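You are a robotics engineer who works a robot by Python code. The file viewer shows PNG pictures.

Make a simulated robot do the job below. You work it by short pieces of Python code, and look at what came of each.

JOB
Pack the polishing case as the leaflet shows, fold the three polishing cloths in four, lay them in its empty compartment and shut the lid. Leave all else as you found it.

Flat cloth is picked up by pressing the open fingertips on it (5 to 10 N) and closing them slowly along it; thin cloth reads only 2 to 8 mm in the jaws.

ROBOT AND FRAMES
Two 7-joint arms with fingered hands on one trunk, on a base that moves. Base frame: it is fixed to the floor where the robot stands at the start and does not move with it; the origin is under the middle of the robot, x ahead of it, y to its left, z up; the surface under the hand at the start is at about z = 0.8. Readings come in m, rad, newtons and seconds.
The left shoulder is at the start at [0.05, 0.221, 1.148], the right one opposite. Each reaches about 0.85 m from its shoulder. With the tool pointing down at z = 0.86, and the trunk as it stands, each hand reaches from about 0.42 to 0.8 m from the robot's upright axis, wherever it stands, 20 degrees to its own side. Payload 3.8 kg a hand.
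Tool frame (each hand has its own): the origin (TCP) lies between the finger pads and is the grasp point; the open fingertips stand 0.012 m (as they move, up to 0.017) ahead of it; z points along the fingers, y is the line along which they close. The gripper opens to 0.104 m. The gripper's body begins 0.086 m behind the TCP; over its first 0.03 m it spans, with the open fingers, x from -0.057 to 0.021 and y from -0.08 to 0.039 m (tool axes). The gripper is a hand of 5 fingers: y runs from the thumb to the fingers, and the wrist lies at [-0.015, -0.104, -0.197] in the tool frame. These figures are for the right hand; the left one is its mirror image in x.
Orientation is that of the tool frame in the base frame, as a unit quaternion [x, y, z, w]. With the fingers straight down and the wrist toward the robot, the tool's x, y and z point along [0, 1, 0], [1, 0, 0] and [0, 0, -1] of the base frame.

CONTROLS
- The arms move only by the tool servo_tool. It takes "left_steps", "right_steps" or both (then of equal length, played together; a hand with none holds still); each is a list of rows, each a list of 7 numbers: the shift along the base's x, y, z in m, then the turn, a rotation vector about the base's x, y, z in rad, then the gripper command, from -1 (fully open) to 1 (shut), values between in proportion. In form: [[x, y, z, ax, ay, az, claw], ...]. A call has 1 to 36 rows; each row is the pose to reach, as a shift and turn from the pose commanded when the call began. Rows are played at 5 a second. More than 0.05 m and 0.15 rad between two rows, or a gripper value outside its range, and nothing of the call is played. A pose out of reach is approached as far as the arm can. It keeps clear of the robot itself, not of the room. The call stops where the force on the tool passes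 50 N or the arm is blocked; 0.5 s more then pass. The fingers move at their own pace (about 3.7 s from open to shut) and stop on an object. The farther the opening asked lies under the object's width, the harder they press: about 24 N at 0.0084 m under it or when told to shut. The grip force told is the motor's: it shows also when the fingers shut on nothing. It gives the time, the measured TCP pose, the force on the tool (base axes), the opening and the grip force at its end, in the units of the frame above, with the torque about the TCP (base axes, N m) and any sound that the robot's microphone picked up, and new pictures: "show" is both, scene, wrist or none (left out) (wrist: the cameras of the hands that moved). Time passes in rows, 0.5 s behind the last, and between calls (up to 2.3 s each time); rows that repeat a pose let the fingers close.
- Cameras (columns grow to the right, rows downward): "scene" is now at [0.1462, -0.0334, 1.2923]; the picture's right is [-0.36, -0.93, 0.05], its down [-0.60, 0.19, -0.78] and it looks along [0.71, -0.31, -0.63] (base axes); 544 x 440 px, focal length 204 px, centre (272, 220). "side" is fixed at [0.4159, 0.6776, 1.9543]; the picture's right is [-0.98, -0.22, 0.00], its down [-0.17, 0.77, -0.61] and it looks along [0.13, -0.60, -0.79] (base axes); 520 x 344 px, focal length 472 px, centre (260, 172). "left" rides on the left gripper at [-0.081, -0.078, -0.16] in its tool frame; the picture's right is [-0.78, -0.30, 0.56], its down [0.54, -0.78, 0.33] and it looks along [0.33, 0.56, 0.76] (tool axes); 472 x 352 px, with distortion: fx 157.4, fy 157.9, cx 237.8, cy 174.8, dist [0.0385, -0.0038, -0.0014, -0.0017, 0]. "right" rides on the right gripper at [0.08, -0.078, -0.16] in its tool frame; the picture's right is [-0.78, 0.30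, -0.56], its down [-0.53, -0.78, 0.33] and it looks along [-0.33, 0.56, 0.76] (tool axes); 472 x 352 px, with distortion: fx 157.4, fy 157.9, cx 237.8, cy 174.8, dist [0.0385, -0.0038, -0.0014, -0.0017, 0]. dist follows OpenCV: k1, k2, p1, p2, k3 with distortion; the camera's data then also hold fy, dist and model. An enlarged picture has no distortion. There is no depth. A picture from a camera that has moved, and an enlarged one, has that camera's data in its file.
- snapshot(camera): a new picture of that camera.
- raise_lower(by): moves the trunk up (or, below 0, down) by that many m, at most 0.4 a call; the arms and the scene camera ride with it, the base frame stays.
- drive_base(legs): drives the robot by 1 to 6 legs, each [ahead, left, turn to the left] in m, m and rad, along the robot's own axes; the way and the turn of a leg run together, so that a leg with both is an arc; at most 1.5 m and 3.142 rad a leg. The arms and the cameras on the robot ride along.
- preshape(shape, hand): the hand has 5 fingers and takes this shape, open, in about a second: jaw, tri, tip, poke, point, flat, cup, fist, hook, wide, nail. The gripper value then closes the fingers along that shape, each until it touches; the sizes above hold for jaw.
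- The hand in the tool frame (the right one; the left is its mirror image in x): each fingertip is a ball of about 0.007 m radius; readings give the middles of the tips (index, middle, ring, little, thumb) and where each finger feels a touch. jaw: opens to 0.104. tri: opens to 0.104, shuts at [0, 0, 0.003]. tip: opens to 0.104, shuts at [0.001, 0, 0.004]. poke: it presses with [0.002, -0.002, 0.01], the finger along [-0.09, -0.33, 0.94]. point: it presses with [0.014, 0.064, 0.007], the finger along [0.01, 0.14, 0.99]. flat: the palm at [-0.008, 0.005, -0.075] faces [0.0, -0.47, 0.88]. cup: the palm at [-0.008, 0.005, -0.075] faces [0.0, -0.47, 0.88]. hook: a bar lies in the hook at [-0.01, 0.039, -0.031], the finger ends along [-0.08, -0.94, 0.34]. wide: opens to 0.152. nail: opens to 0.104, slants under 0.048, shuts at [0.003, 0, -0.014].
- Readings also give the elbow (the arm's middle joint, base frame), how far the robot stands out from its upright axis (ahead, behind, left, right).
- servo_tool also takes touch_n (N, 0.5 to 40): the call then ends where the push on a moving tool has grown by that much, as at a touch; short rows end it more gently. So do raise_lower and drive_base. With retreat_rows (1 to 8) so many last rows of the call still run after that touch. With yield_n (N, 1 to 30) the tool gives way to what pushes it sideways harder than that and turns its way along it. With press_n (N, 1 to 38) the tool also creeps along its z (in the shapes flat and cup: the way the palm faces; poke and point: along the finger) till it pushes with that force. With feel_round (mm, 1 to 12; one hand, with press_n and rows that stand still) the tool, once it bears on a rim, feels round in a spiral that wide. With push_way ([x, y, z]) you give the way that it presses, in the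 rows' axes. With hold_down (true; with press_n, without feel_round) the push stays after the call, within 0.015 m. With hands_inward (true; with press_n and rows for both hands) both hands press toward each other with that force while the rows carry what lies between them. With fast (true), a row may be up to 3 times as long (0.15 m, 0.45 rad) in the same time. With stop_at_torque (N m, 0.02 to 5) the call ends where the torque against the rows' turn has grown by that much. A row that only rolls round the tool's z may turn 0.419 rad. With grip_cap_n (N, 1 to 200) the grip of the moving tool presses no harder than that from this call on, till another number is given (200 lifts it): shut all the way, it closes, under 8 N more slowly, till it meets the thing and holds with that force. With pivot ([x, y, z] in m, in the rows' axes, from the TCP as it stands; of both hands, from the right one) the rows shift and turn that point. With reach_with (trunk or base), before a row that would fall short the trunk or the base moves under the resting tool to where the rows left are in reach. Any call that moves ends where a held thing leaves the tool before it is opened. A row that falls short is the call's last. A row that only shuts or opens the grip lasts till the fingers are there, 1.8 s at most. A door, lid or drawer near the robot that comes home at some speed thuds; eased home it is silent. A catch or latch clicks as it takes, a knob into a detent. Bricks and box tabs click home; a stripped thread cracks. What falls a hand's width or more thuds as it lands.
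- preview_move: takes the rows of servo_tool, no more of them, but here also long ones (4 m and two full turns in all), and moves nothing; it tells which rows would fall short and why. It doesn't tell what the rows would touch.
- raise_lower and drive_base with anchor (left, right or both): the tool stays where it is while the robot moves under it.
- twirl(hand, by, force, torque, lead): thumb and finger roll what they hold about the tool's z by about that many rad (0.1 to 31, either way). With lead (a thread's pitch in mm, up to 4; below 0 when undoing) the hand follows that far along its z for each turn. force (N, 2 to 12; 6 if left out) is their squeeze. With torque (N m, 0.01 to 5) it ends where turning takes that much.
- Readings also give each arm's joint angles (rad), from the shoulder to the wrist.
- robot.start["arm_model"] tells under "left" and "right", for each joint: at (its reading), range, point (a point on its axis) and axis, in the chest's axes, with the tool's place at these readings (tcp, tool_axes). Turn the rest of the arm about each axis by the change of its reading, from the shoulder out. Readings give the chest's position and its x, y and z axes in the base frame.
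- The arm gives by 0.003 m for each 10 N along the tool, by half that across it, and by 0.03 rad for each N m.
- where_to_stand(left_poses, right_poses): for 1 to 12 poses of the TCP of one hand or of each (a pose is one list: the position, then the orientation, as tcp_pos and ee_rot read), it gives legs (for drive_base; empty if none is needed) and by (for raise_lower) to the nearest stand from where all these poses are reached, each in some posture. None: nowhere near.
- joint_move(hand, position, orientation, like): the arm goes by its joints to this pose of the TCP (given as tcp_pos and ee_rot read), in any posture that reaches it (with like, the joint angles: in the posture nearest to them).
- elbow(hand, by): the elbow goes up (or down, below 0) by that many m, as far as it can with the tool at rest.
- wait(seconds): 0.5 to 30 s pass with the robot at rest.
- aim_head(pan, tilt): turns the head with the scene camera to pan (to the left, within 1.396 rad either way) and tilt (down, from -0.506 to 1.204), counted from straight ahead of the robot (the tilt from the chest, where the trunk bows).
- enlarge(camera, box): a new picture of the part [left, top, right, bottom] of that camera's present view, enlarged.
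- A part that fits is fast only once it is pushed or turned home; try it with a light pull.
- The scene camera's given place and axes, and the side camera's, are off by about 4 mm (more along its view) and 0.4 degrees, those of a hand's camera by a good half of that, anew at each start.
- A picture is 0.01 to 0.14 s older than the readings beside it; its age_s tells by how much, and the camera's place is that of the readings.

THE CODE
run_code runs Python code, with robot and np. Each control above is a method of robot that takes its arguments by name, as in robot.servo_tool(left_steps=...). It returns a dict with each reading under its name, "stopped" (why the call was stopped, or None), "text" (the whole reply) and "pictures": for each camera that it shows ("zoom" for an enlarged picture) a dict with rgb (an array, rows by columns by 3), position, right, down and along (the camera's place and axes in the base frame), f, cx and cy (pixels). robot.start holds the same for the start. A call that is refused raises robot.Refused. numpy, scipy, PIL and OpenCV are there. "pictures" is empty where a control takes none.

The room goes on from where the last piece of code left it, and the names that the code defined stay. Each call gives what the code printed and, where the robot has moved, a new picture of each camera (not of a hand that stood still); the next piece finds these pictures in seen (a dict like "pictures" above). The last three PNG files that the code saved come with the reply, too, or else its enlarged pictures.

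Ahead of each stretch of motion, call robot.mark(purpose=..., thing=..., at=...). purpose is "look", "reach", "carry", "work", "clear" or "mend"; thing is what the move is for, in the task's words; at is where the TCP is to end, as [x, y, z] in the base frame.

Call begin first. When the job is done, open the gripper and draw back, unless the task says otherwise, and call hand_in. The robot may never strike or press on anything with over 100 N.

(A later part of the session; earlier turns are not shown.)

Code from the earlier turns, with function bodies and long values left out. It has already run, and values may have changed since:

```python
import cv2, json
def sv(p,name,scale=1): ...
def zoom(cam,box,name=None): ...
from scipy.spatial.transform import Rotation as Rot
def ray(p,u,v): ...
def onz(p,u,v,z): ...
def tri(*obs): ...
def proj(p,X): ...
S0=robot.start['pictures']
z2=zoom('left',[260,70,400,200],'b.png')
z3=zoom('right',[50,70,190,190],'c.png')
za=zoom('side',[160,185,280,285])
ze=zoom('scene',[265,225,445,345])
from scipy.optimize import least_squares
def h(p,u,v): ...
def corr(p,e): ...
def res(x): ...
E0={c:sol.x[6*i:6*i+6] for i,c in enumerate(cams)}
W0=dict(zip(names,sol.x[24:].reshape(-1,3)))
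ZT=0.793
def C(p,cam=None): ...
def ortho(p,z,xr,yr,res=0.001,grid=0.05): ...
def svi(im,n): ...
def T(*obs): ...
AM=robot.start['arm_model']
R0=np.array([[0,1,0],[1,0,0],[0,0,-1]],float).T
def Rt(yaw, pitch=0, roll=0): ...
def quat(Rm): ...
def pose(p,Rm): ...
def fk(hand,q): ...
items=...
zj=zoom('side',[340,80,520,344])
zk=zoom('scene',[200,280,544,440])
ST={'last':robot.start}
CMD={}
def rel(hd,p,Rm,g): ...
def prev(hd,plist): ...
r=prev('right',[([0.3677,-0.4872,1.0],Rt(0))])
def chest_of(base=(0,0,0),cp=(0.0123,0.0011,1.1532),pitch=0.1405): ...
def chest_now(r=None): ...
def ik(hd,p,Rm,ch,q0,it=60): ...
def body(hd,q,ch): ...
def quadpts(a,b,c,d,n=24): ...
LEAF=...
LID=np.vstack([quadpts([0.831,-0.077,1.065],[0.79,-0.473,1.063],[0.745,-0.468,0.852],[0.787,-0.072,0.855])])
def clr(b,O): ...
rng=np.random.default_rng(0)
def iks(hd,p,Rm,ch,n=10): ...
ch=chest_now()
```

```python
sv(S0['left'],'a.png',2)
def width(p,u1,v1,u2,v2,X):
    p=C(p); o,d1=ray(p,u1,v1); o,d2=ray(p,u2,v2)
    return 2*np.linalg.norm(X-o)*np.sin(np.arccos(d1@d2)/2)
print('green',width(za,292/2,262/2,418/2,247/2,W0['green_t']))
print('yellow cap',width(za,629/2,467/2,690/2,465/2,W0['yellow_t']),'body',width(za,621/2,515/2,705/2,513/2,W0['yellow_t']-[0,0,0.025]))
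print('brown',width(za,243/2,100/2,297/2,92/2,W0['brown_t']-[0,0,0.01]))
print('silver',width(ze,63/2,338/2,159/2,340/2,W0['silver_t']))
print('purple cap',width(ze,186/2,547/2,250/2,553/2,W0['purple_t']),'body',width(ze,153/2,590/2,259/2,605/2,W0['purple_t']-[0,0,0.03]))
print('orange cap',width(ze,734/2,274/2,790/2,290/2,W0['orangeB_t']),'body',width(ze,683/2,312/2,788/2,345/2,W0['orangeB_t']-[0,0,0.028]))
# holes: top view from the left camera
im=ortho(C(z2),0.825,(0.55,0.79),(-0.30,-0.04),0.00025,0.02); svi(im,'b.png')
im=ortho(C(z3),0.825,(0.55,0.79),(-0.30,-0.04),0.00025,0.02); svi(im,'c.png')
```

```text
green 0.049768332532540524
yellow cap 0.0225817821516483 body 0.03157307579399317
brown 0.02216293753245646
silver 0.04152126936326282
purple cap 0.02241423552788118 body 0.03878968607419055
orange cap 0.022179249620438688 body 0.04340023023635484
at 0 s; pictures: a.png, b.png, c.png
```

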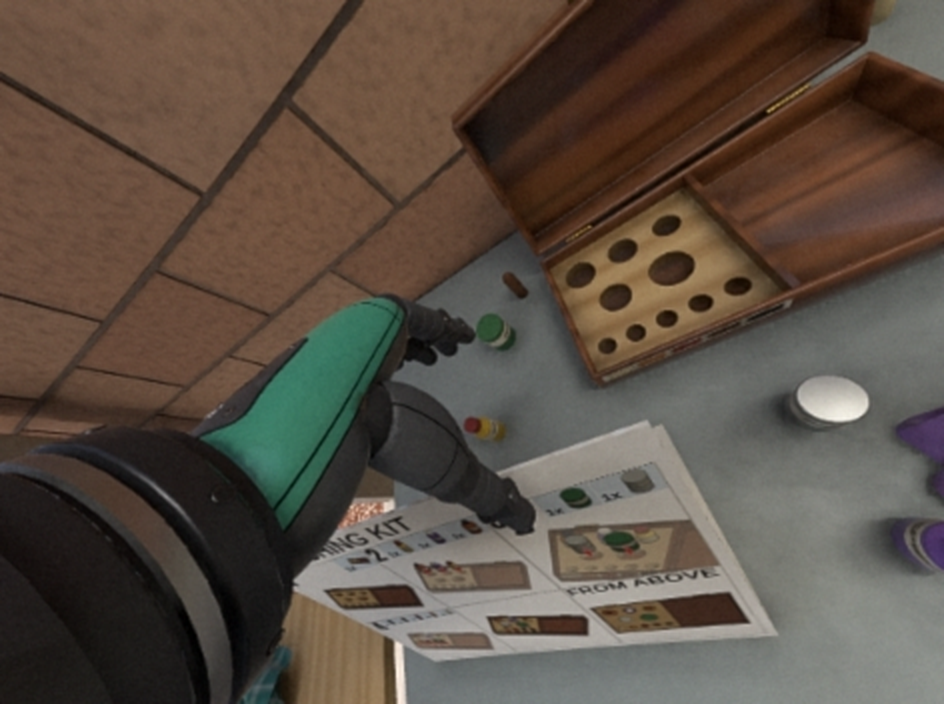

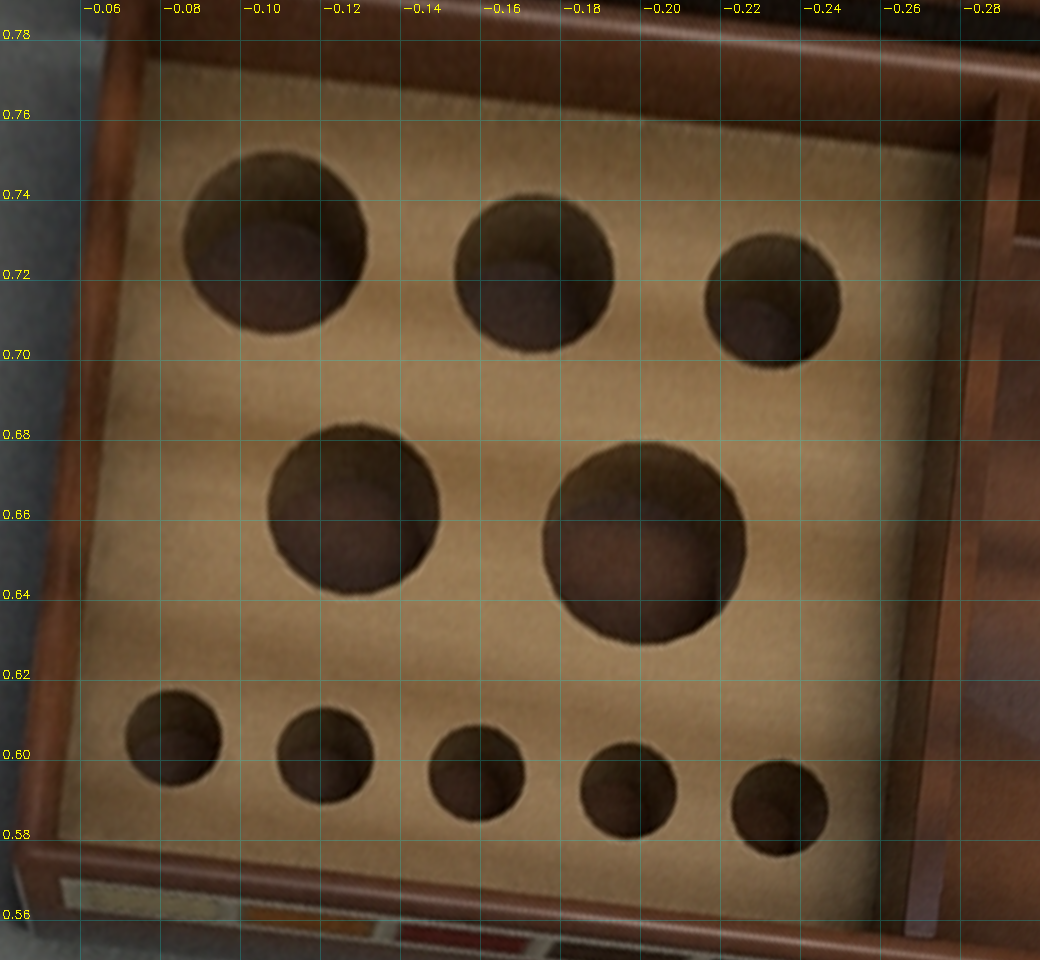

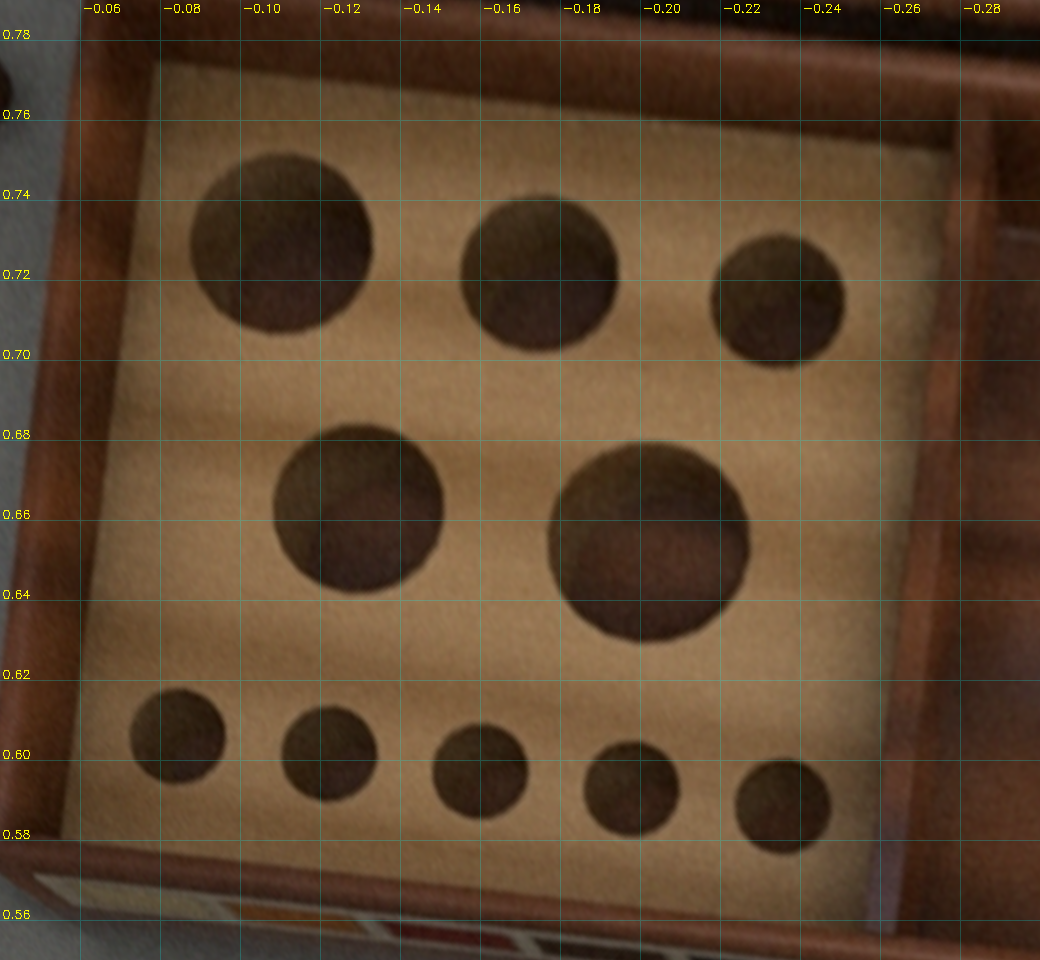

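```python
import time
def rodr(a,t):
    x,y,z=a;c,s=np.cos(t),np.sin(t);k=1-c
    return np.array([[c+x*x*k,x*y*k-z*s,x*z*k+y*s],[y*x*k+z*s,c+y*y*k,y*z*k-x*s],[z*x*k-y*s,z*y*k+x*s,c+z*z*k]])
AMn={hd:dict(ax=np.array([np.array(a)/np.linalg.norm(a) for a in AM[hd]['axis']]),pt=np.array(AM[hd]['point']),at=np.array(AM[hd]['at']),tcp=np.array(AM[hd]['tcp']),ta=Rot.from_matrix(np.array(AM[hd]['tool_axes']).T).as_matrix()) for hd in AM}
def fk(hand,q):
    m=AMn[hand]; Rm=np.eye(3); t=np.zeros(3); pts=np.zeros((7,3));axs=np.zeros((7,3))
    for i in range(7):
        a=m['ax'][i];p=m['pt'][i]
        pts[i]=Rm@p+t;axs[i]=Rm@a
        Ri=rodr(a,q[i]-m['at'][i]); t=Rm@(p-Ri@p)+t; Rm=Rm@Ri
    return Rm@m['tcp']+t, Rm@m['ta'], pts,axs
def best(hd,p,Rm,ch,n=8,obs=(LEAF,)):
    S=[(q,m) for q,m in iks(hd,p,Rm,ch,n) if q[1]<1.45 and q[5]<0.3]
    if not S: return None
    sc=[]
    for q,m in S:
        b=body(hd,q,ch); c=min(clr(b,O) for O in obs); sc.append((min(m,0.4)+5*min(c,0.06),m,c,q,b[6,:3]))
    return max(sc,key=lambda a:a[0])
print(onz(C(S0['left']),135,340,0.45),onz(C(S0['left']),135,340,0.8),onz(C(S0['left']),135,340,0.0))
tg={'yellow':((0.5876,0.1307,0.868),(105,)),'purple':((0.3353,-0.1962,0.872),(40,70)),'orangeB':((0.3677,-0.4872,0.872),(0,-30)),'green':((0.7321,0.0531,0.845),(20,45)),'silver':((0.448,-0.2067,0.85),(20,50)),'black':((0.3943,-0.416,0.85),(0,)),'brown':((0.7904,-0.0146,0.85),(0,25)),'orangeS':((0.2514,-0.4974,0.85),(0,-40)),
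'h_or':((0.7293,-0.1091,0.90),(10,)),'s1':((0.6055,-0.0838,0.88),(30,))}
t0=time.time()
for base in [(0,0,0),(0.0,0,20),(0.04,0,20),(0.02,0,35)]:
    ch=chest_of(base); print('BASE',base)
    for k,(p,yaws) in tg.items():
        for yw in yaws:
            b=best('right',p,Rt(yw),ch,6)
            print('  ',k,yw,None if b is None else ('m %.2f c %.3f'%(b[1],b[2]),b[3].round(2).tolist()))
print(time.time()-t0)
```

```text
[0.3721 1.3771 0.45  ] [0.3921 0.7398 0.8   ] [0.3464 2.1966 0.    ]
BASE (0, 0, 0)
   yellow 105 None
   purple 40 None
   purple 70 ('m 0.07 c 0.084', [0.04, 0.28, 0.23, 2.39, 1.03, -1.94, -0.8])
   orangeB 0 ('m 0.41 c 0.328', [-0.11, 0.48, 0.82, 2.1, 0.87, -1.57, -0.33])
   orangeB -30 ('m 0.27 c 0.286', [-0.05, 0.36, 0.72, 2.24, 0.42, -1.62, 0.13])
   green 20 None
   green 45 None
   silver 20 ('m 0.26 c 0.078', [0.37, 1.1, -0.45, 2.25, 0.8, -1.14, 0.5])
   silver 50 ('m 0.28 c 0.086', [0.26, 0.27, 0.11, 2.09, 0.78, -1.73, -0.64])
   black 0 ('m 0.31 c 0.250', [-0.07, 0.36, 0.62, 2.21, 0.68, -1.55, -0.23])
   brown 0 None
   brown 25 None
   orangeS 0 ('m 0.27 c 0.367', [-0.52, 0.31, 1.1, 2.25, 1.13, -1.44, -0.49])
   orangeS -40 ('m 0.06 c 0.289', [-0.12, -0.05, 1.04, 2.45, 0.36, -1.62, -0.12])
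   h_or 10 ('m 0.68 c 0.093', [1.39, 0.28, -1.05, 0.89, 0.84, -1.08, 0.37])
   s1 30 ('m 0.60 c 0.012', [0.84, 0.28, -0.49, 1.57, 0.58, -1.41, 0.01])
BASE (0.0, 0, 20)
   yellow 105 ('m 0.79 c 0.015', [1.38, 0.5, -1.24, 1.11, 1.78, -1.21, -1.02])
   purple 40 None
   purple 70 None
   orangeB 0 ('m 0.38 c 0.296', [-0.4, 0.26, 1.38, 2.14, 1.04, -1.58, -0.46])
   orangeB -30 ('m 0.21 c 0.269', [-0.22, 0.13, 1.32, 2.31, 0.56, -1.63, -0.06])
   green 20 ('m 0.80 c 0.006', [1.09, 0.4, -0.71, 1.1, 0.55, -1.15, 0.41])
   green 45 ('m 0.91 c 0.042', [1.27, 0.51, -1.01, 0.96, 1.15, -0.96, -0.13])
   silver 20 ('m 0.04 c 0.078', [0.02, -0.16, 0.64, 2.47, 0.33, -1.75, -0.53])
   silver 50 ('m 0.20 c 0.086', [-0.39, 0.61, 0.62, 2.31, 1.15, -1.39, -0.45])
   black 0 ('m 0.04 c 0.064', [0.53, -0.08, 1.47, 2.3, 0.21, -1.97, -1.06])
   brown 0 ('m 0.78 c 0.041', [1.35, 0.46, -1.1, 0.81, 0.71, -1.05, 0.74])
   brown 25 ('m 0.72 c 0.047', [1.23, 0.41, -0.67, 0.75, 0.76, -1.01, 0.01])
   orangeS 0 ('m 0.07 c 0.163', [1.57, 0.64, 1.94, 2.18, -0.93, -1.94, -2.48])
   orangeS -40 ('m 0.09 c 0.213', [-0.07, -0.17, 1.68, 2.43, 0.56, -1.65, -0.34])
   h_or 10 ('m 0.63 c 0.094', [0.87, 0.62, -0.31, 1.42, 0.53, -1.37, 0.32])
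   s1 30 ('m 0.08 c -0.001', [0.66, -0.32, 0.52, 1.91, -0.13, -1.7, -0.72])
BASE (0.04, 0, 20)
   yellow 105 ('m 0.68 c 0.026', [1.15, 0.51, -0.94, 1.34, 1.5, -1.33, -0.87])
   purple 40 None
   purple 70 None
   orangeB 0 ('m 0.11 c 0.206', [-0.05, 0.14, 1.57, 2.19, 0.84, -1.89, -0.73])
   orangeB -30 ('m 0.15 c 0.263', [-0.68, 0.12, 1.34, 2.37, 0.84, -1.36, 0.15])
   green 20 ('m 0.21 c -0.030', [0.81, -0.19, 0.17, 1.34, -0.19, -1.33, -0.12])
   green 45 ('m 0.69 c 0.018', [0.89, 0.29, -0.32, 1.24, 0.6, -1.27, -0.23])
   silver 20 None
   silver 50 ('m 0.08 c 0.086', [-0.62, 0.61, 0.72, 2.44, 1.2, -1.29, -0.44])
   black 0 ('m 0.15 c 0.250', [-0.69, 0.14, 1.21, 2.37, 1.06, -1.31, -0.27])
   brown 0 ('m 0.73 c 0.040', [1.02, 0.4, -0.54, 1.13, 0.3, -1.28, 0.63])
   brown 25 ('m 0.05 c 0.070', [2.0, -0.22, 2.52, 1.1, -1.64, -0.55, -1.11])
   orangeS 0 ('m 0.29 c 0.263', [-0.79, -0.11, 1.55, 2.19, 1.44, -1.38, -0.78])
   orangeS -40 ('m 0.08 c 0.084', [0.37, -0.07, 2.0, 2.44, 0.36, -1.88, -0.81])
   h_or 10 ('m 0.49 c 0.084', [0.7, 0.47, -0.07, 1.62, 0.36, -1.51, 0.24])
   s1 30 ('m 0.44 c 0.013', [0.39, 0.95, -0.24, 2.07, 0.82, -1.3, 0.39])
BASE (0.02, 0, 35)
   yellow 105 ('m 0.96 c 0.032', [1.34, 1.03, -1.31, 1.55, 1.86, -1.04, -0.86])
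   purple 40 None
   purple 70 None
   orangeB 0 ('m 0.04 c 0.166', [-0.05, 0.18, 1.95, 2.07, 0.81, -1.97, -0.87])
   orangeB -30 ('m 0.23 c 0.139', [0.0, 0.04, 1.88, 2.27, 0.54, -1.78, -0.45])
   green 20 ('m 0.79 c 0.043', [0.77, 0.85, -0.53, 1.54, 0.63, -1.21, 0.61])
   green 45 ('m 0.85 c 0.053', [0.71, 0.79, -0.33, 1.44, 0.89, -1.16, -0.04])
   silver 20 None
   silver 50 ('m 0.07 c 0.086', [-0.52, 0.14, 1.06, 2.44, 1.18, -1.57, -0.69])
   black 0 ('m 0.23 c 0.231', [-0.73, -0.08, 1.48, 2.28, 1.18, -1.31, -0.4])
   brown 0 ('m 0.74 c 0.065', [0.84, 0.85, -0.51, 1.35, 0.53, -1.27, 0.79])
   brown 25 ('m 1.08 c 0.107', [1.07, 1.08, -0.95, 1.3, 1.05, -0.93, 0.39])
   orangeS 0 ('m 0.21 c 0.231', [-0.52, -0.19, 1.97, 2.03, 1.32, -1.66, -0.92])
   orangeS -40 ('m 0.21 c 0.170', [1.89, 1.06, 1.8, 2.3, -0.82, -1.58, -2.17])
   h_or 10 ('m 0.39 c 0.031', [0.54, 0.36, 0.48, 1.75, 0.17, -1.62, -0.04])
   s1 30 ('m 0.34 c 0.013', [0.12, 0.37, 0.51, 2.18, 0.53, -1.65, -0.11])
2.6207478046417236
at 0 s; pictures: none, as the robot has not moved
```

```python
from scipy.spatial.transform import Slerp
from scipy.interpolate import PchipInterpolator
def family(hd,p,Rm,ch,obs=(LEAF,)):
    lo,hi=np.array(AM[hd]['range']).T; out=[]
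    seeds=[q for q,m in iks(hd,p,Rm,ch,10) if q[5]<0.3][:4]
    for q0 in seeds:
        for sg in(1,-1):
            q=q0.copy(); pn=None
            for i in range(40):
                t,Rr,pts,axs=fk(hd,q); J=np.vstack([np.cross(axs,t-pts).T,axs.T]); n=np.linalg.svd(J)[2][-1]
                if pn is None: n=n*sg
                elif n@pn<0: n=-n
                pn=n; q2=q+0.15*n
                if (q2<lo).any() or (q2>hi).any(): break
                q,e=ik(hd,p,Rm,ch,q2)
                if e>1e-3: break
                b=body(hd,q,ch)
                out.append((float(np.minimum(q-lo,hi-q).min()),min(clr(b,O) for O in obs),q.copy(),b[6,:3]))
    return out
def bestq(hd,p,Rm,ch=None,obs=(LEAF,),j2max=1.25):
    F=[f for f in family(hd,p,Rm,ch or chest_now(),obs) if f[2][1]<j2max]
    if not F: return None
    lo,hi=np.array(AM[hd]['range']).T
    return max(F,key=lambda f:-np.sum(1/(np.minimum(f[2]-lo,hi-f[2])+0.05))/10+8*min(f[1],0.07))
def gcmd(w): return float(np.clip(1-w/0.052,-1,1))
def meas(hd,r=None):
    r=r or ST['last']; return np.array(r[hd+'_tcp_pos']),Rot.from_quat(r[hd+'_ee_rot']).as_matrix()
def upd(r,sync=()):
    ST['last']={**ST['last'],**{k:v for k,v in r.items() if k!='pictures'}}
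    for hd in sync:
        p,Rm=meas(hd); CMD[hd][0]=p;CMD[hd][1]=Rm
    return r
def show(r,hds=('right',)):
    print('t',r.get('time_s'),'stopped:',r['stopped'])
    for hd in hds:
        if hd+'_tcp_pos' in r:
            p,Rm=meas(hd,r); e=Rot.from_matrix(Rm@R0.T).as_euler('ZYX',degrees=True)
            print(' ',hd,p,'ypr',e.round(1),'F',r.get(hd+'_force'),'w',r.get(hd+'_grip_width'),'gf',r.get(hd+'_grip_force'),'q',np.round(r.get(hd+'_joint angles'),2).tolist(),'elb',r.get(hd+'_elbow'))
    known=('time_s','left_','right_','trunk travel','robot x','stands out','chest','head pan')
    for l in r['text'].split('\n'):
        if not l.startswith(known) or 'touch' in l: print('  |',l)
def traj(hd,wps,v=0.04,w=0.12,n=None,ease=True):
    """wps: list of (pos,R,grip); smooth path from the commanded pose. returns list of (p,R,g)"""
    K=[tuple(CMD[hd])]+[(np.array(p,float),Rm,g) for p,Rm,g in wps]
    d=[max(np.linalg.norm(b[0]-a[0])/v,Rot.from_matrix(b[1]@a[1].T).magnitude()/w,0.3) for a,b in zip(K,K[1:])]
    s=np.r_[0,np.cumsum(d)]
    if n is None: n=int(np.ceil(s[-1]*1.12+(1.5 if ease else 0)))
    n=max(n,1)
    if ease and n>3:
        sp=np.ones(n); sp[0]=0.5; sp[-1]=0.35; sp[-2]=0.75
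    else: sp=np.ones(n)
    ss=np.minimum(np.cumsum(sp)/sp.sum()*s[-1],s[-1])
    Pp=PchipInterpolator(s,np.array([k[0] for k in K]))(ss)
    Rr=Slerp(s,Rot.from_matrix(np.array([k[1] for k in K])))(ss).as_matrix()
    G=np.interp(ss,s,[k[2] for k in K])
    return list(zip(Pp,Rr,G))
def okrows(hd,T):
    K=[tuple(CMD[hd])]+list(T)
    return all(np.linalg.norm(b[0]-a[0])<0.0495 and Rot.from_matrix(b[1]@a[1].T).magnitude()<0.148 for a,b in zip(K,K[1:]))
def mk(hd,wps,**k):
    T=traj(hd,wps,**k); n=len(T)
    while not okrows(hd,T):
        n+=1; T=traj(hd,wps,**{**k,'n':n})
    return T
def rows(hd,T): return [rel(hd,*t) for t in T]
def play(Ts,quiet=False,**kw):
    r=robot.servo_tool(**{hd+'_steps':rows(hd,T) for hd,T in Ts.items()},**kw)
    upd(r)
    for hd,T in Ts.items():
        p,Rm=meas(hd)
        if r['stopped'] or any(k in kw for k in('press_n','yield_n','reach_with')) or np.linalg.norm(p-T[-1][0])>0.004:
            CMD[hd]=[p,Rm,T[-1][2]]
        else: CMD[hd]=[np.array(T[-1][0]),T[-1][1],T[-1][2]]
    if not quiet: show(r,list(Ts))
    return r
def pv(Ts):
    r=robot.preview_move(**{hd+'_steps':rows(hd,T) for hd,T in Ts.items()}); return r['text'].split('\n')[0]
def mark(purpose,thing,at): robot.mark(purpose=purpose,thing=thing,at=[float(a) for a in at])
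T_=mk('left',[([0.47,0.05,1.15],Rt(0,5),-1),([0.37,0.42,1.2],Rt(20,25),-1)])
print(len(T_),pv({'left':T_}))
for k,p,yws in [('orangeB',(0.3677,-0.4872,0.95),(0,15,30)),('orangeB',(0.3677,-0.4872,0.872),(0,15,30)),('purple',(0.3353,-0.1962,0.872),(50,70,90)),('purple',(0.3353,-0.1962,0.95),(50,70,90))]:
    for yw in yws:
        b=bestq('right',p,Rt(yw)); print(k,p[2],yw,b and (round(b[0],2),round(b[1],3),b[2].round(2).tolist(),b[3].round(2)))
```

```text
15 every row is in reach
orangeB 0.95 0 (0.38, 0.339, [-0.43, 0.87, 0.98, 2.13, 1.21, -1.44, -0.04], array([-0.03, -0.46,  1.  ]))
orangeB 0.95 15 (0.48, 0.367, [-0.43, 0.92, 0.99, 2.03, 1.4, -1.44, -0.33], array([-0.02, -0.47,  1.01]))
orangeB 0.95 30 (0.58, 0.368, [-0.52, 1.02, 1.01, 1.92, 1.62, -1.42, -0.61], array([-0.02, -0.48,  1.04]))
orangeB 0.872 0 (0.42, 0.328, [-0.42, 0.73, 0.83, 2.1, 1.07, -1.31, -0.14], array([-0.04, -0.43,  0.96]))
orangeB 0.872 15 (0.52, 0.355, [-0.41, 0.79, 0.83, 2.0, 1.28, -1.33, -0.44], array([-0.03, -0.44,  0.98]))
orangeB 0.872 30 (0.63, 0.368, [-0.4, 0.87, 0.81, 1.88, 1.47, -1.37, -0.72], array([-0.02, -0.46,  0.99]))
purple 0.872 50 (0.0, 0.09, [-0.31, 1.1, 0.22, 2.51, 1.2, -1.12, -0.15], array([ 0.02, -0.48,  1.02]))
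purple 0.872 70 (0.13, 0.084, [-0.15, 1.23, 0.1, 2.38, 1.52, -1.11, -0.56], array([ 0.05, -0.5 ,  1.05]))
purple 0.872 90 (0.26, 0.078, [0.19, 1.21, -0.19, 2.26, 1.7, -1.27, -0.91], array([ 0.08, -0.49,  1.04]))
purple 0.95 50 None
purple 0.95 70 (0.09, 0.095, [0.02, 1.25, 0.21, 2.42, 1.69, -1.27, -0.45], array([ 0.07, -0.5 ,  1.06]))
purple 0.95 90 (0.22, 0.089, [0.34, 1.16, -0.08, 2.29, 1.81, -1.47, -0.77], array([ 0.1 , -0.49,  1.04]))
at 0 s; pictures: scene, side
```

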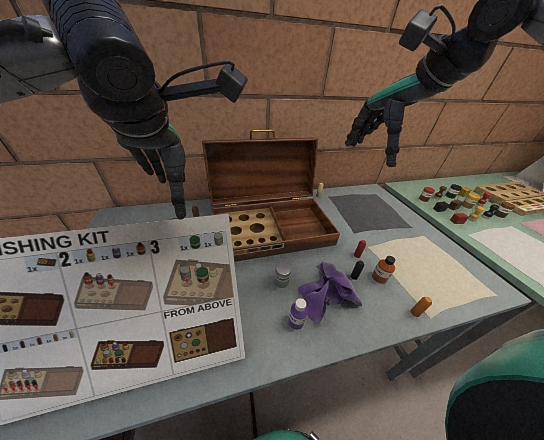

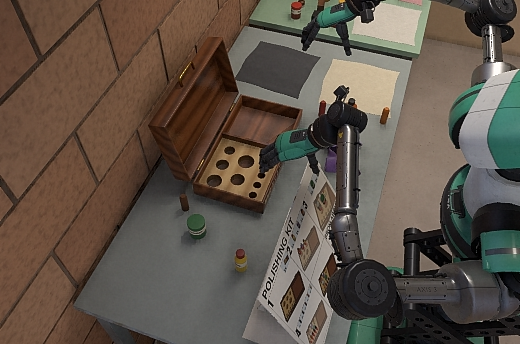

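```python
mark('clear','left hand away from the leaflet and the case',[0.37,0.42,1.2])
r=play({'left':T_})
mark('reach','orange bottle',[0.3677,-0.4872,0.955])
r=upd(robot.preshape(shape='tri',hand='right')); show(r); print(r['right_fingertips'])
r=upd(robot.joint_move(hand='right',position=[0.3677,-0.4872,0.955],orientation=quat(Rt(15)),like=[-0.35,0.85,0.95,2.03,1.3,-1.48,-0.38]),sync=('right',)); show(r)
print(r['right_fingertips'],r['chest position'],r['chest axes'])
```

```text
t 3.5 stopped: None
  left [0.37   0.4202 1.1999] ypr [ 19.7 -24.9   0.2] F [0.4, -0.2, -0.2] w 0.1037 gf 0.0 q [1.97, 1.95, -1.02, 2.4, 1.34, -1.4, 0.75] elb [-0.0351, 0.502, 1.141]
  | left joints allow a turn about the tool's z of: [2.269, -0.698]
t 4.4 stopped: None
  right [ 0.4687 -0.3801  1.1476] ypr [0.  0.5 0.2] F [-0.4, 0.0, -0.4] w 0.1023 gf 0.0 q [0.22, 1.86, 0.34, 1.89, 1.74, -1.27, 0.42] elb [0.0709, -0.4979, 1.2421]
[[0.0076, 0.0584, 0.003], [-0.0088, 0.059, 0.0044], [-0.0251, -0.008, -0.0501], [-0.0362, -0.0103, -0.0551], [0.0007, -0.0591, 0.0018]]
t 6.8 stopped: None
  right [ 0.3677 -0.4873  0.9546] ypr [15.  -0.2 -0. ] F [0.0, 0.0, -0.2] w 0.1023 gf 0.2 q [-0.3, 0.87, 0.95, 2.03, 1.35, -1.53, -0.35] elb [-0.0068, -0.46, 0.9869]
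[[0.0076, 0.0584, 0.003], [-0.0088, 0.059, 0.0044], [-0.0249, -0.0071, -0.0552], [-0.0361, -0.0087, -0.0611], [0.0004, -0.0603, 0.002]] [0.0106, 0.0002, 1.153] [[0.9901, 0.0, -0.1401], [0.0, 1.0, 0.0], [0.1401, 0.0, 0.9901]]
at 7 s; pictures: scene, right, left, side
```

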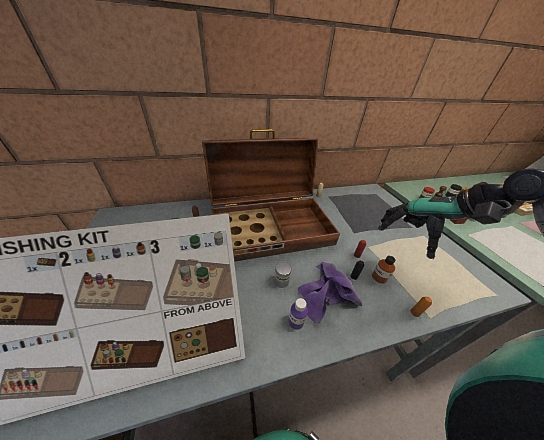

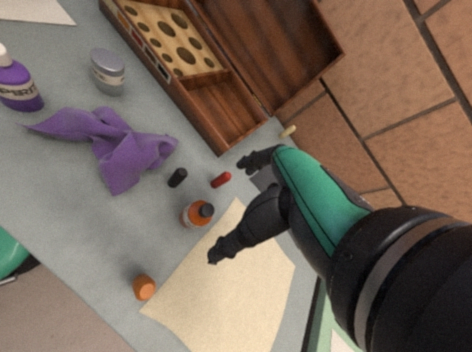

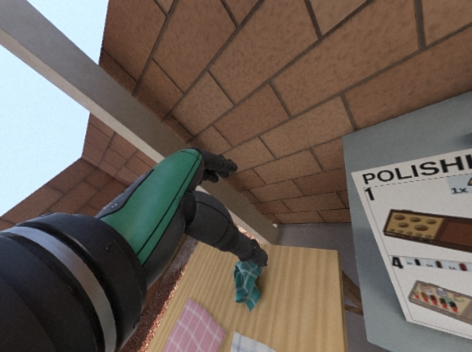

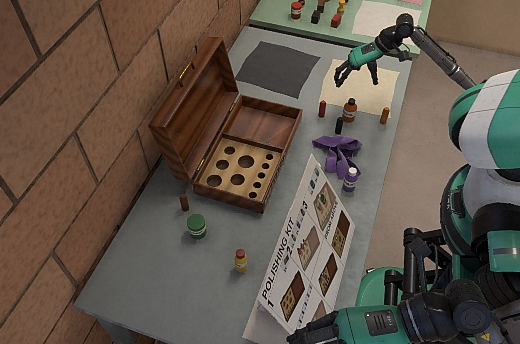

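```python
ECAM={k:v.copy() for k,v in E0.items()}
ECAM['right']=np.zeros(6); ECAM['left']=np.zeros(6)
def C(p,cam=None): return corr(p,ECAM[cam or p['cam']])
def snap(cam):
    p=robot.snapshot(camera=cam)['pictures'][cam]; p['cam']=cam; return p
SZ={'scene':(544,440),'side':(520,344),'left':(472,352),'right':(472,352)}
def zoom_at(cam,X,half,base=None,minw=None):
    """enlarged picture round world point X, half = half height in m"""
    b=C(base or snap(cam)); X=np.array(X,float); u,v=proj(b,X)[0]
    dist=np.linalg.norm(X-b['position']); W,Hh=SZ[cam]
    e=[proj(b,X+half*np.array(a))[0] for a in [(1,0,0),(-1,0,0),(0,1,0),(0,-1,0),(0,0,1),(0,0,-1)]]
    hv=max(max(abs(q[1]-v) for q in e),max(abs(q[0]-u) for q in e)*Hh/W,Hh/12); hu=hv*W/Hh
    hu=min(hu,W/2);hv=min(hv,Hh/2)
    u=np.clip(u,hu,W-hu);v=np.clip(v,hv,Hh-hv)
    p=zoom(cam,[int(round(u-hu)),int(round(v-hv)),int(round(u+hu)),int(round(v+hv))]); p['cam']=cam
    return p
def circle(c,r,n=(0,0,1),N=48):
    n=np.array(n,float);n/=np.linalg.norm(n); a=np.cross(n,[1,0,0] if abs(n[0])<0.9 else [0,1,0]);a/=np.linalg.norm(a);b=np.cross(n,a)
    t=np.linspace(0,2*np.pi,N,endpoint=False); return np.array(c)+r*(np.outer(np.cos(t),a)+np.outer(np.sin(t),b))
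def draw(p,curves,scale=2,gain=1.3,pts=()):
    im=cv2.resize(np.clip(p['rgb']*gain,0,255).astype(np.uint8),None,fx=scale,fy=scale,interpolation=cv2.INTER_CUBIC); pc=C(p)
    for cv,col in curves:
        uv=proj(pc,cv)*scale
        for u,v in uv:
            if abs(u)<5000 and abs(v)<5000: cv2.circle(im,(int(round(u-0.5)),int(round(v-0.5))),1,col,-1)
    return im
def tips(hd):
    p,Rm=meas(hd); return p+np.array(ST['last'][hd+'_fingertips'])@Rm.T
def ball(p,c,r=0.007): return circle(c,r,c-C(p)['position'],24)
tp=tips('right'); cap=W0['orangeB_t']
zr=zoom_at('right',(tp[4]+tp[0])/2-[0,0,0.01],0.09)
svi(draw(zr,[(ball(zr,t),(0,255,0)) for t in tp[[0,1,4]]]+[(circle(cap,0.011),(255,255,0))]+[(circle(W0[k],0.006),(255,255,0)) for k in('red_t','black_t')]),'a.png')
zs=zoom_at('scene',(tp[4]+tp[0])/2-[0,0,0.04],0.1)
svi(draw(zs,[(ball(zs,t),(0,255,0)) for t in tp[[0,1,4]]]+[(circle(cap,0.011),(255,255,0))]),'b.png')
zt=zoom_at('side',(tp[4]+tp[0])/2-[0,0,0.04],0.1)
svi(draw(zt,[(ball(zt,t),(0,255,0)) for t in tp[[0,1,4]]]+[(circle(cap,0.011),(255,255,0))]),'c.png')
```

```text
at 7 s; pictures: a.png, b.png, c.png
```

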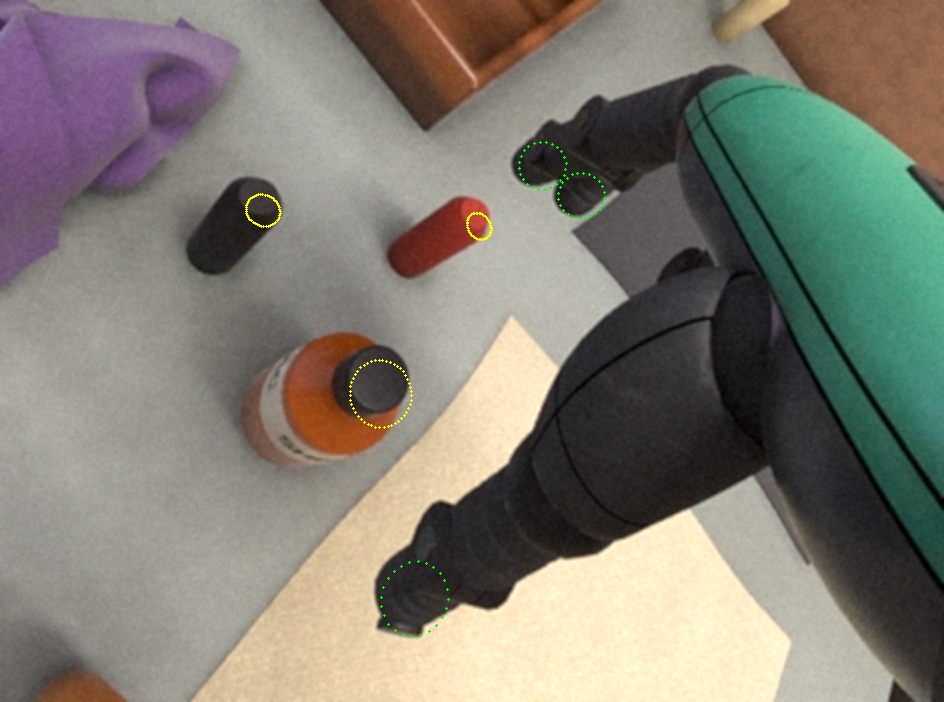

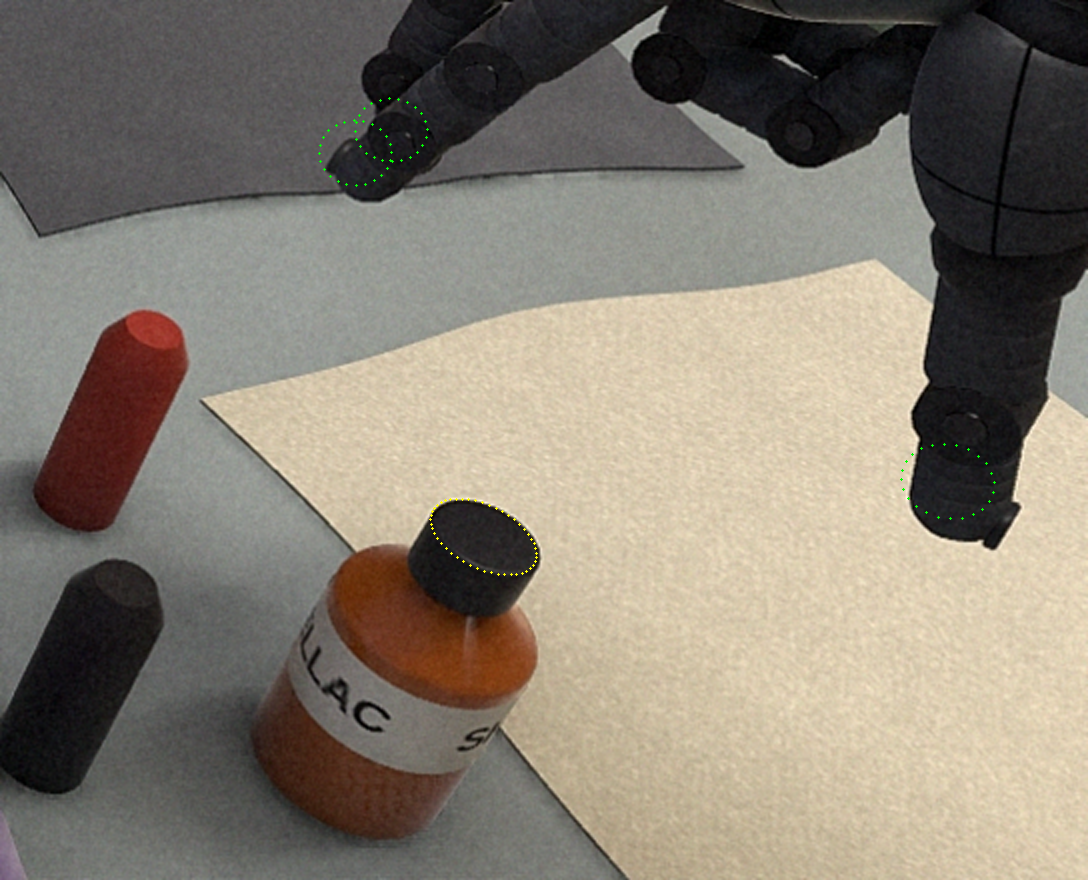

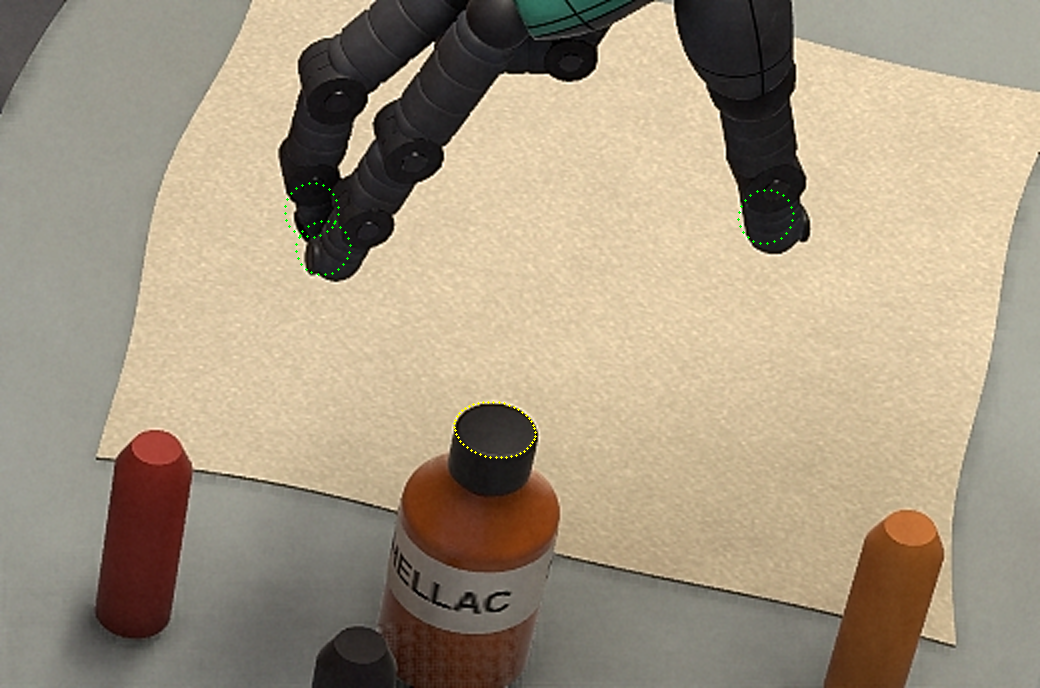

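```python
from scipy.ndimage import map_coordinates, gaussian_filter, gaussian_filter1d
def prep(p):
    if '_lab' not in p:
        f=np.sqrt(p['rgb'].astype(np.float32)/255)*255
        p['_lab']=np.stack([gaussian_filter(f[...,i],0.8) for i in range(3)],0)
    return p['_lab']
def cyl_feats(campos,base,axis,m,bottom=True,top=True,sides=(0.1,0.9)):
    """returns points and tangents of the outline of a part; m: r,hb,rt,h"""
    a=np.array(axis,float);a/=np.linalg.norm(a); base=np.array(base,float)
    w=campos-base; w=w-a*(w@a); D=np.linalg.norm(w); e1=w/D; e2=np.cross(a,e1)
    Pn=[];Tn=[]
    def lines(r,z0,z1,n):
        if D<=r*1.2: return
        th=np.arccos(r/D)
        for sg in(1,-1):
            for z in np.linspace(z0,z1,n): Pn.append(base+a*z+r*(np.cos(th)*e1+sg*np.sin(th)*e2));Tn.append(a)
    def arc(r,z,t0,t1,n):
        for t in np.linspace(t0,t1,n): Pn.append(base+a*z+r*(np.cos(t)*e1+np.sin(t)*e2));Tn.append(-np.sin(t)*e1+np.cos(t)*e2)
    if sides: lines(m['r'],m['hb']*sides[0],m['hb']*sides[1],10)
    if bottom: arc(m['r'],0.0003,-1.15,1.15,12)
    if top: arc(m['rt'],m['h'],0,2*np.pi*19/20,20)
    return np.array(Pn),np.array(Tn)
def circ_feats(c,r,n=24):
    t=np.linspace(0,2*np.pi,n,endpoint=False)
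    return np.array(c)+r*np.stack([np.cos(t),np.sin(t),0*t],1),np.stack([-np.sin(t),np.cos(t),0*t],1)
def find_edges(p,pc,Pn,Tn,srch):
    L=prep(p); uv=proj(pc,Pn); uv2=proj(pc,Pn+Tn*2e-4); t=uv2-uv; t/=np.linalg.norm(t,axis=1,keepdims=True)+1e-12
    nrm=np.stack([-t[:,1],t[:,0]],1)
    dist=np.linalg.norm(Pn-pc['position'],axis=1)
    Tp=np.cross(Tn,(Pn-pc['position'])/dist[:,None]);Tp/=np.linalg.norm(Tp,axis=1,keepdims=True)+1e-12
    ppm=np.abs(((proj(pc,Pn+Tp*2e-4)-uv)*nrm).sum(1))/2e-4
    S=np.maximum(srch*ppm,1.5); k=np.linspace(-1.25,1.25,61)
    prof=0
    for o in(-1.5,0,1.5):
        xy=uv[:,None]+nrm[:,None]*(S[:,None]*k)[...,None]+t[:,None]*o-0.5
        prof=prof+np.stack([map_coordinates(L[i],[xy[...,1],xy[...,0]],order=1,mode='nearest') for i in range(3)],-1)/3
    g=np.linalg.norm(np.gradient(prof,axis=1),axis=-1)/(S[:,None]*(k[1]-k[0]))
    gw=g*np.exp(-0.5*(k/0.9)**2); j=np.clip(gw.argmax(1),1,59); I=np.arange(len(j))
    for _ in range(4): j=np.clip(j+np.where(g[I,j+1]>g[I,j],1,np.where(g[I,j-1]>g[I,j],-1,0)),1,59)
    a,b,c=g[I,j-1],g[I,j],g[I,j+1]; dj=np.clip(0.5*(a-c)/np.minimum(a-2*b+c,-1e-9),-1,1)
    off=S*(k[j]+dj*(k[1]-k[0])); Hh,W=L.shape[1:]
    ok=(uv[:,0]>3)&(uv[:,0]<W-3)&(uv[:,1]>3)&(uv[:,1]<Hh-3)&(j>2)&(j<58)
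    wt=np.clip((b-1.0)/5,0,1)*ok
    return uv+nrm*off[:,None],nrm,ppm,wt
def edge_fit(model,x0,sig,srch=(0.005,0.003,0.0015,0.001),noise=0.0003):
    """model(x)-> list of (pic,camera,P,T)"""
    x0=np.array(x0,float);sig=np.array(sig,float);x=x0.copy()
    for s in srch:
        Es=[find_edges(p,pc,Pn,Tn,s) for p,pc,Pn,Tn in model(x)]
        def rs(y,raw=False):
            r=[(((proj(pc,Pn)-e[0])*e[1]).sum(1)/e[2])*(1 if raw else e[3]/noise) for (p,pc,Pn,Tn),e in zip(model(x0+y*sig),Es)]
            return r if raw else np.r_[np.concatenate(r),y]
        so=least_squares(rs,(x-x0)/sig,loss='cauchy',f_scale=max(1.0,s/0.001),max_nfev=15,x_scale=1.0,diff_step=None)
        x=x0+so.x*sig
    rr=rs(so.x,True)
    q=[(int((np.abs(a[e[3]>0.2])<0.0004).sum()),len(a)) for a,e in zip(rr,Es)]
    try: sd=np.sqrt(np.diag(np.linalg.inv(so.jac.T@so.jac)))*sig
    except Exception: sd=None
    return x,q,sd
def sheet(ims,cols=2,w=540):
    ims=[cv2.resize(i,(w,int(i.shape[0]*w/i.shape[1])),interpolation=cv2.INTER_AREA) for i in ims]
    hh=max(i.shape[0] for i in ims); rws=(len(ims)+cols-1)//cols
    out=np.zeros((hh*rws,w*cols,3),np.uint8)
    for k,i in enumerate(ims): out[k//cols*hh:k//cols*hh+i.shape[0],k%cols*w:k%cols*w+w]=i
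    return out
stick=dict(r=0.011,hb=0.056,rt=0.0063,h=0.065)
PART={'orangeB':dict(r=0.0217,hb=0.055,rt=0.011,h=0.085),'purple':dict(r=0.019,hb=0.055,rt=0.011,h=0.085),'yellow':dict(r=0.0158,hb=0.05,rt=0.011,h=0.081),
'green':dict(r=0.0245,hb=0.054,rt=0.024,h=0.0565),'silver':dict(r=0.0205,hb=0.06,rt=0.02,h=0.062)}
for k in('black','brown','red','orangeS','cream'): PART[k]=dict(stick)
POS={k:np.array([*items[k],ZT]) for k in PART}
bs,bt=snap('scene'),snap('side'); ZM={}; ims=[]
for k in PART:
    m=PART[k]; c=POS[k]+[0,0,m['h']/2]
    cs=['scene','side'] if k not in('yellow','green','brown','cream') else (['side'] if k!='cream' else ['scene'])
    ZM[k]=[zoom_at(cm,c,0.06,bs if cm=='scene' else bt) for cm in cs]
    def model(x):
        mm=dict(m,r=x[3],h=x[4],rt=x[5]); return [(p,C(p),*cyl_feats(C(p)['position'],x[:3],(0,0,1),mm)) for p in ZM[k]]
    x,q,sd=edge_fit(model,[*POS[k],m['r'],m['h'],m['rt']],[.004,.004,.002 if len(cs)==2 else 1e-5,.001,.003,.001],srch=(0.003,0.002,0.001))
    print(k,x,q)
    POS[k]=x[:3];PART[k].update(r=x[3],h=x[4],rt=x[5])
    ims+=[draw(p,[(Pn,(0,255,0))],2) for p,pc,Pn,Tn in model(x)]
svi(sheet(ims[:8],4,400),'a.png');svi(sheet(ims[8:],4,400),'b.png')
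```

```text
orangeB [ 0.3668 -0.4871  0.7938  0.0215  0.084   0.011 ] [(36, 52), (36, 52)]
purple [ 0.3348 -0.1962  0.7941  0.0187  0.0834  0.0113] [(43, 52), (42, 52)]
yellow [0.5873 0.1302 0.793  0.0155 0.0801 0.0107] [(38, 52)]
green [0.7325 0.0535 0.793  0.0244 0.057  0.0245] [(41, 52)]
silver [ 0.4496 -0.2081  0.7917  0.0206  0.0614  0.0206] [(37, 52), (8, 52)]
black [ 0.3936 -0.4159  0.7936  0.0108  0.0652  0.007 ] [(50, 52), (44, 52)]
brown [ 0.7913 -0.0147  0.793   0.0109  0.0651  0.007 ] [(51, 52)]
red [ 0.4582 -0.4797  0.7936  0.0108  0.0651  0.007 ] [(50, 52), (49, 52)]
orangeS [ 0.2509 -0.4951  0.7931  0.0109  0.0652  0.0071] [(49, 52), (45, 52)]
cream [ 0.8135 -0.5501  0.793   0.0109  0.0657  0.0068] [(44, 52)]
at 7 s; pictures: a.png, b.png
```

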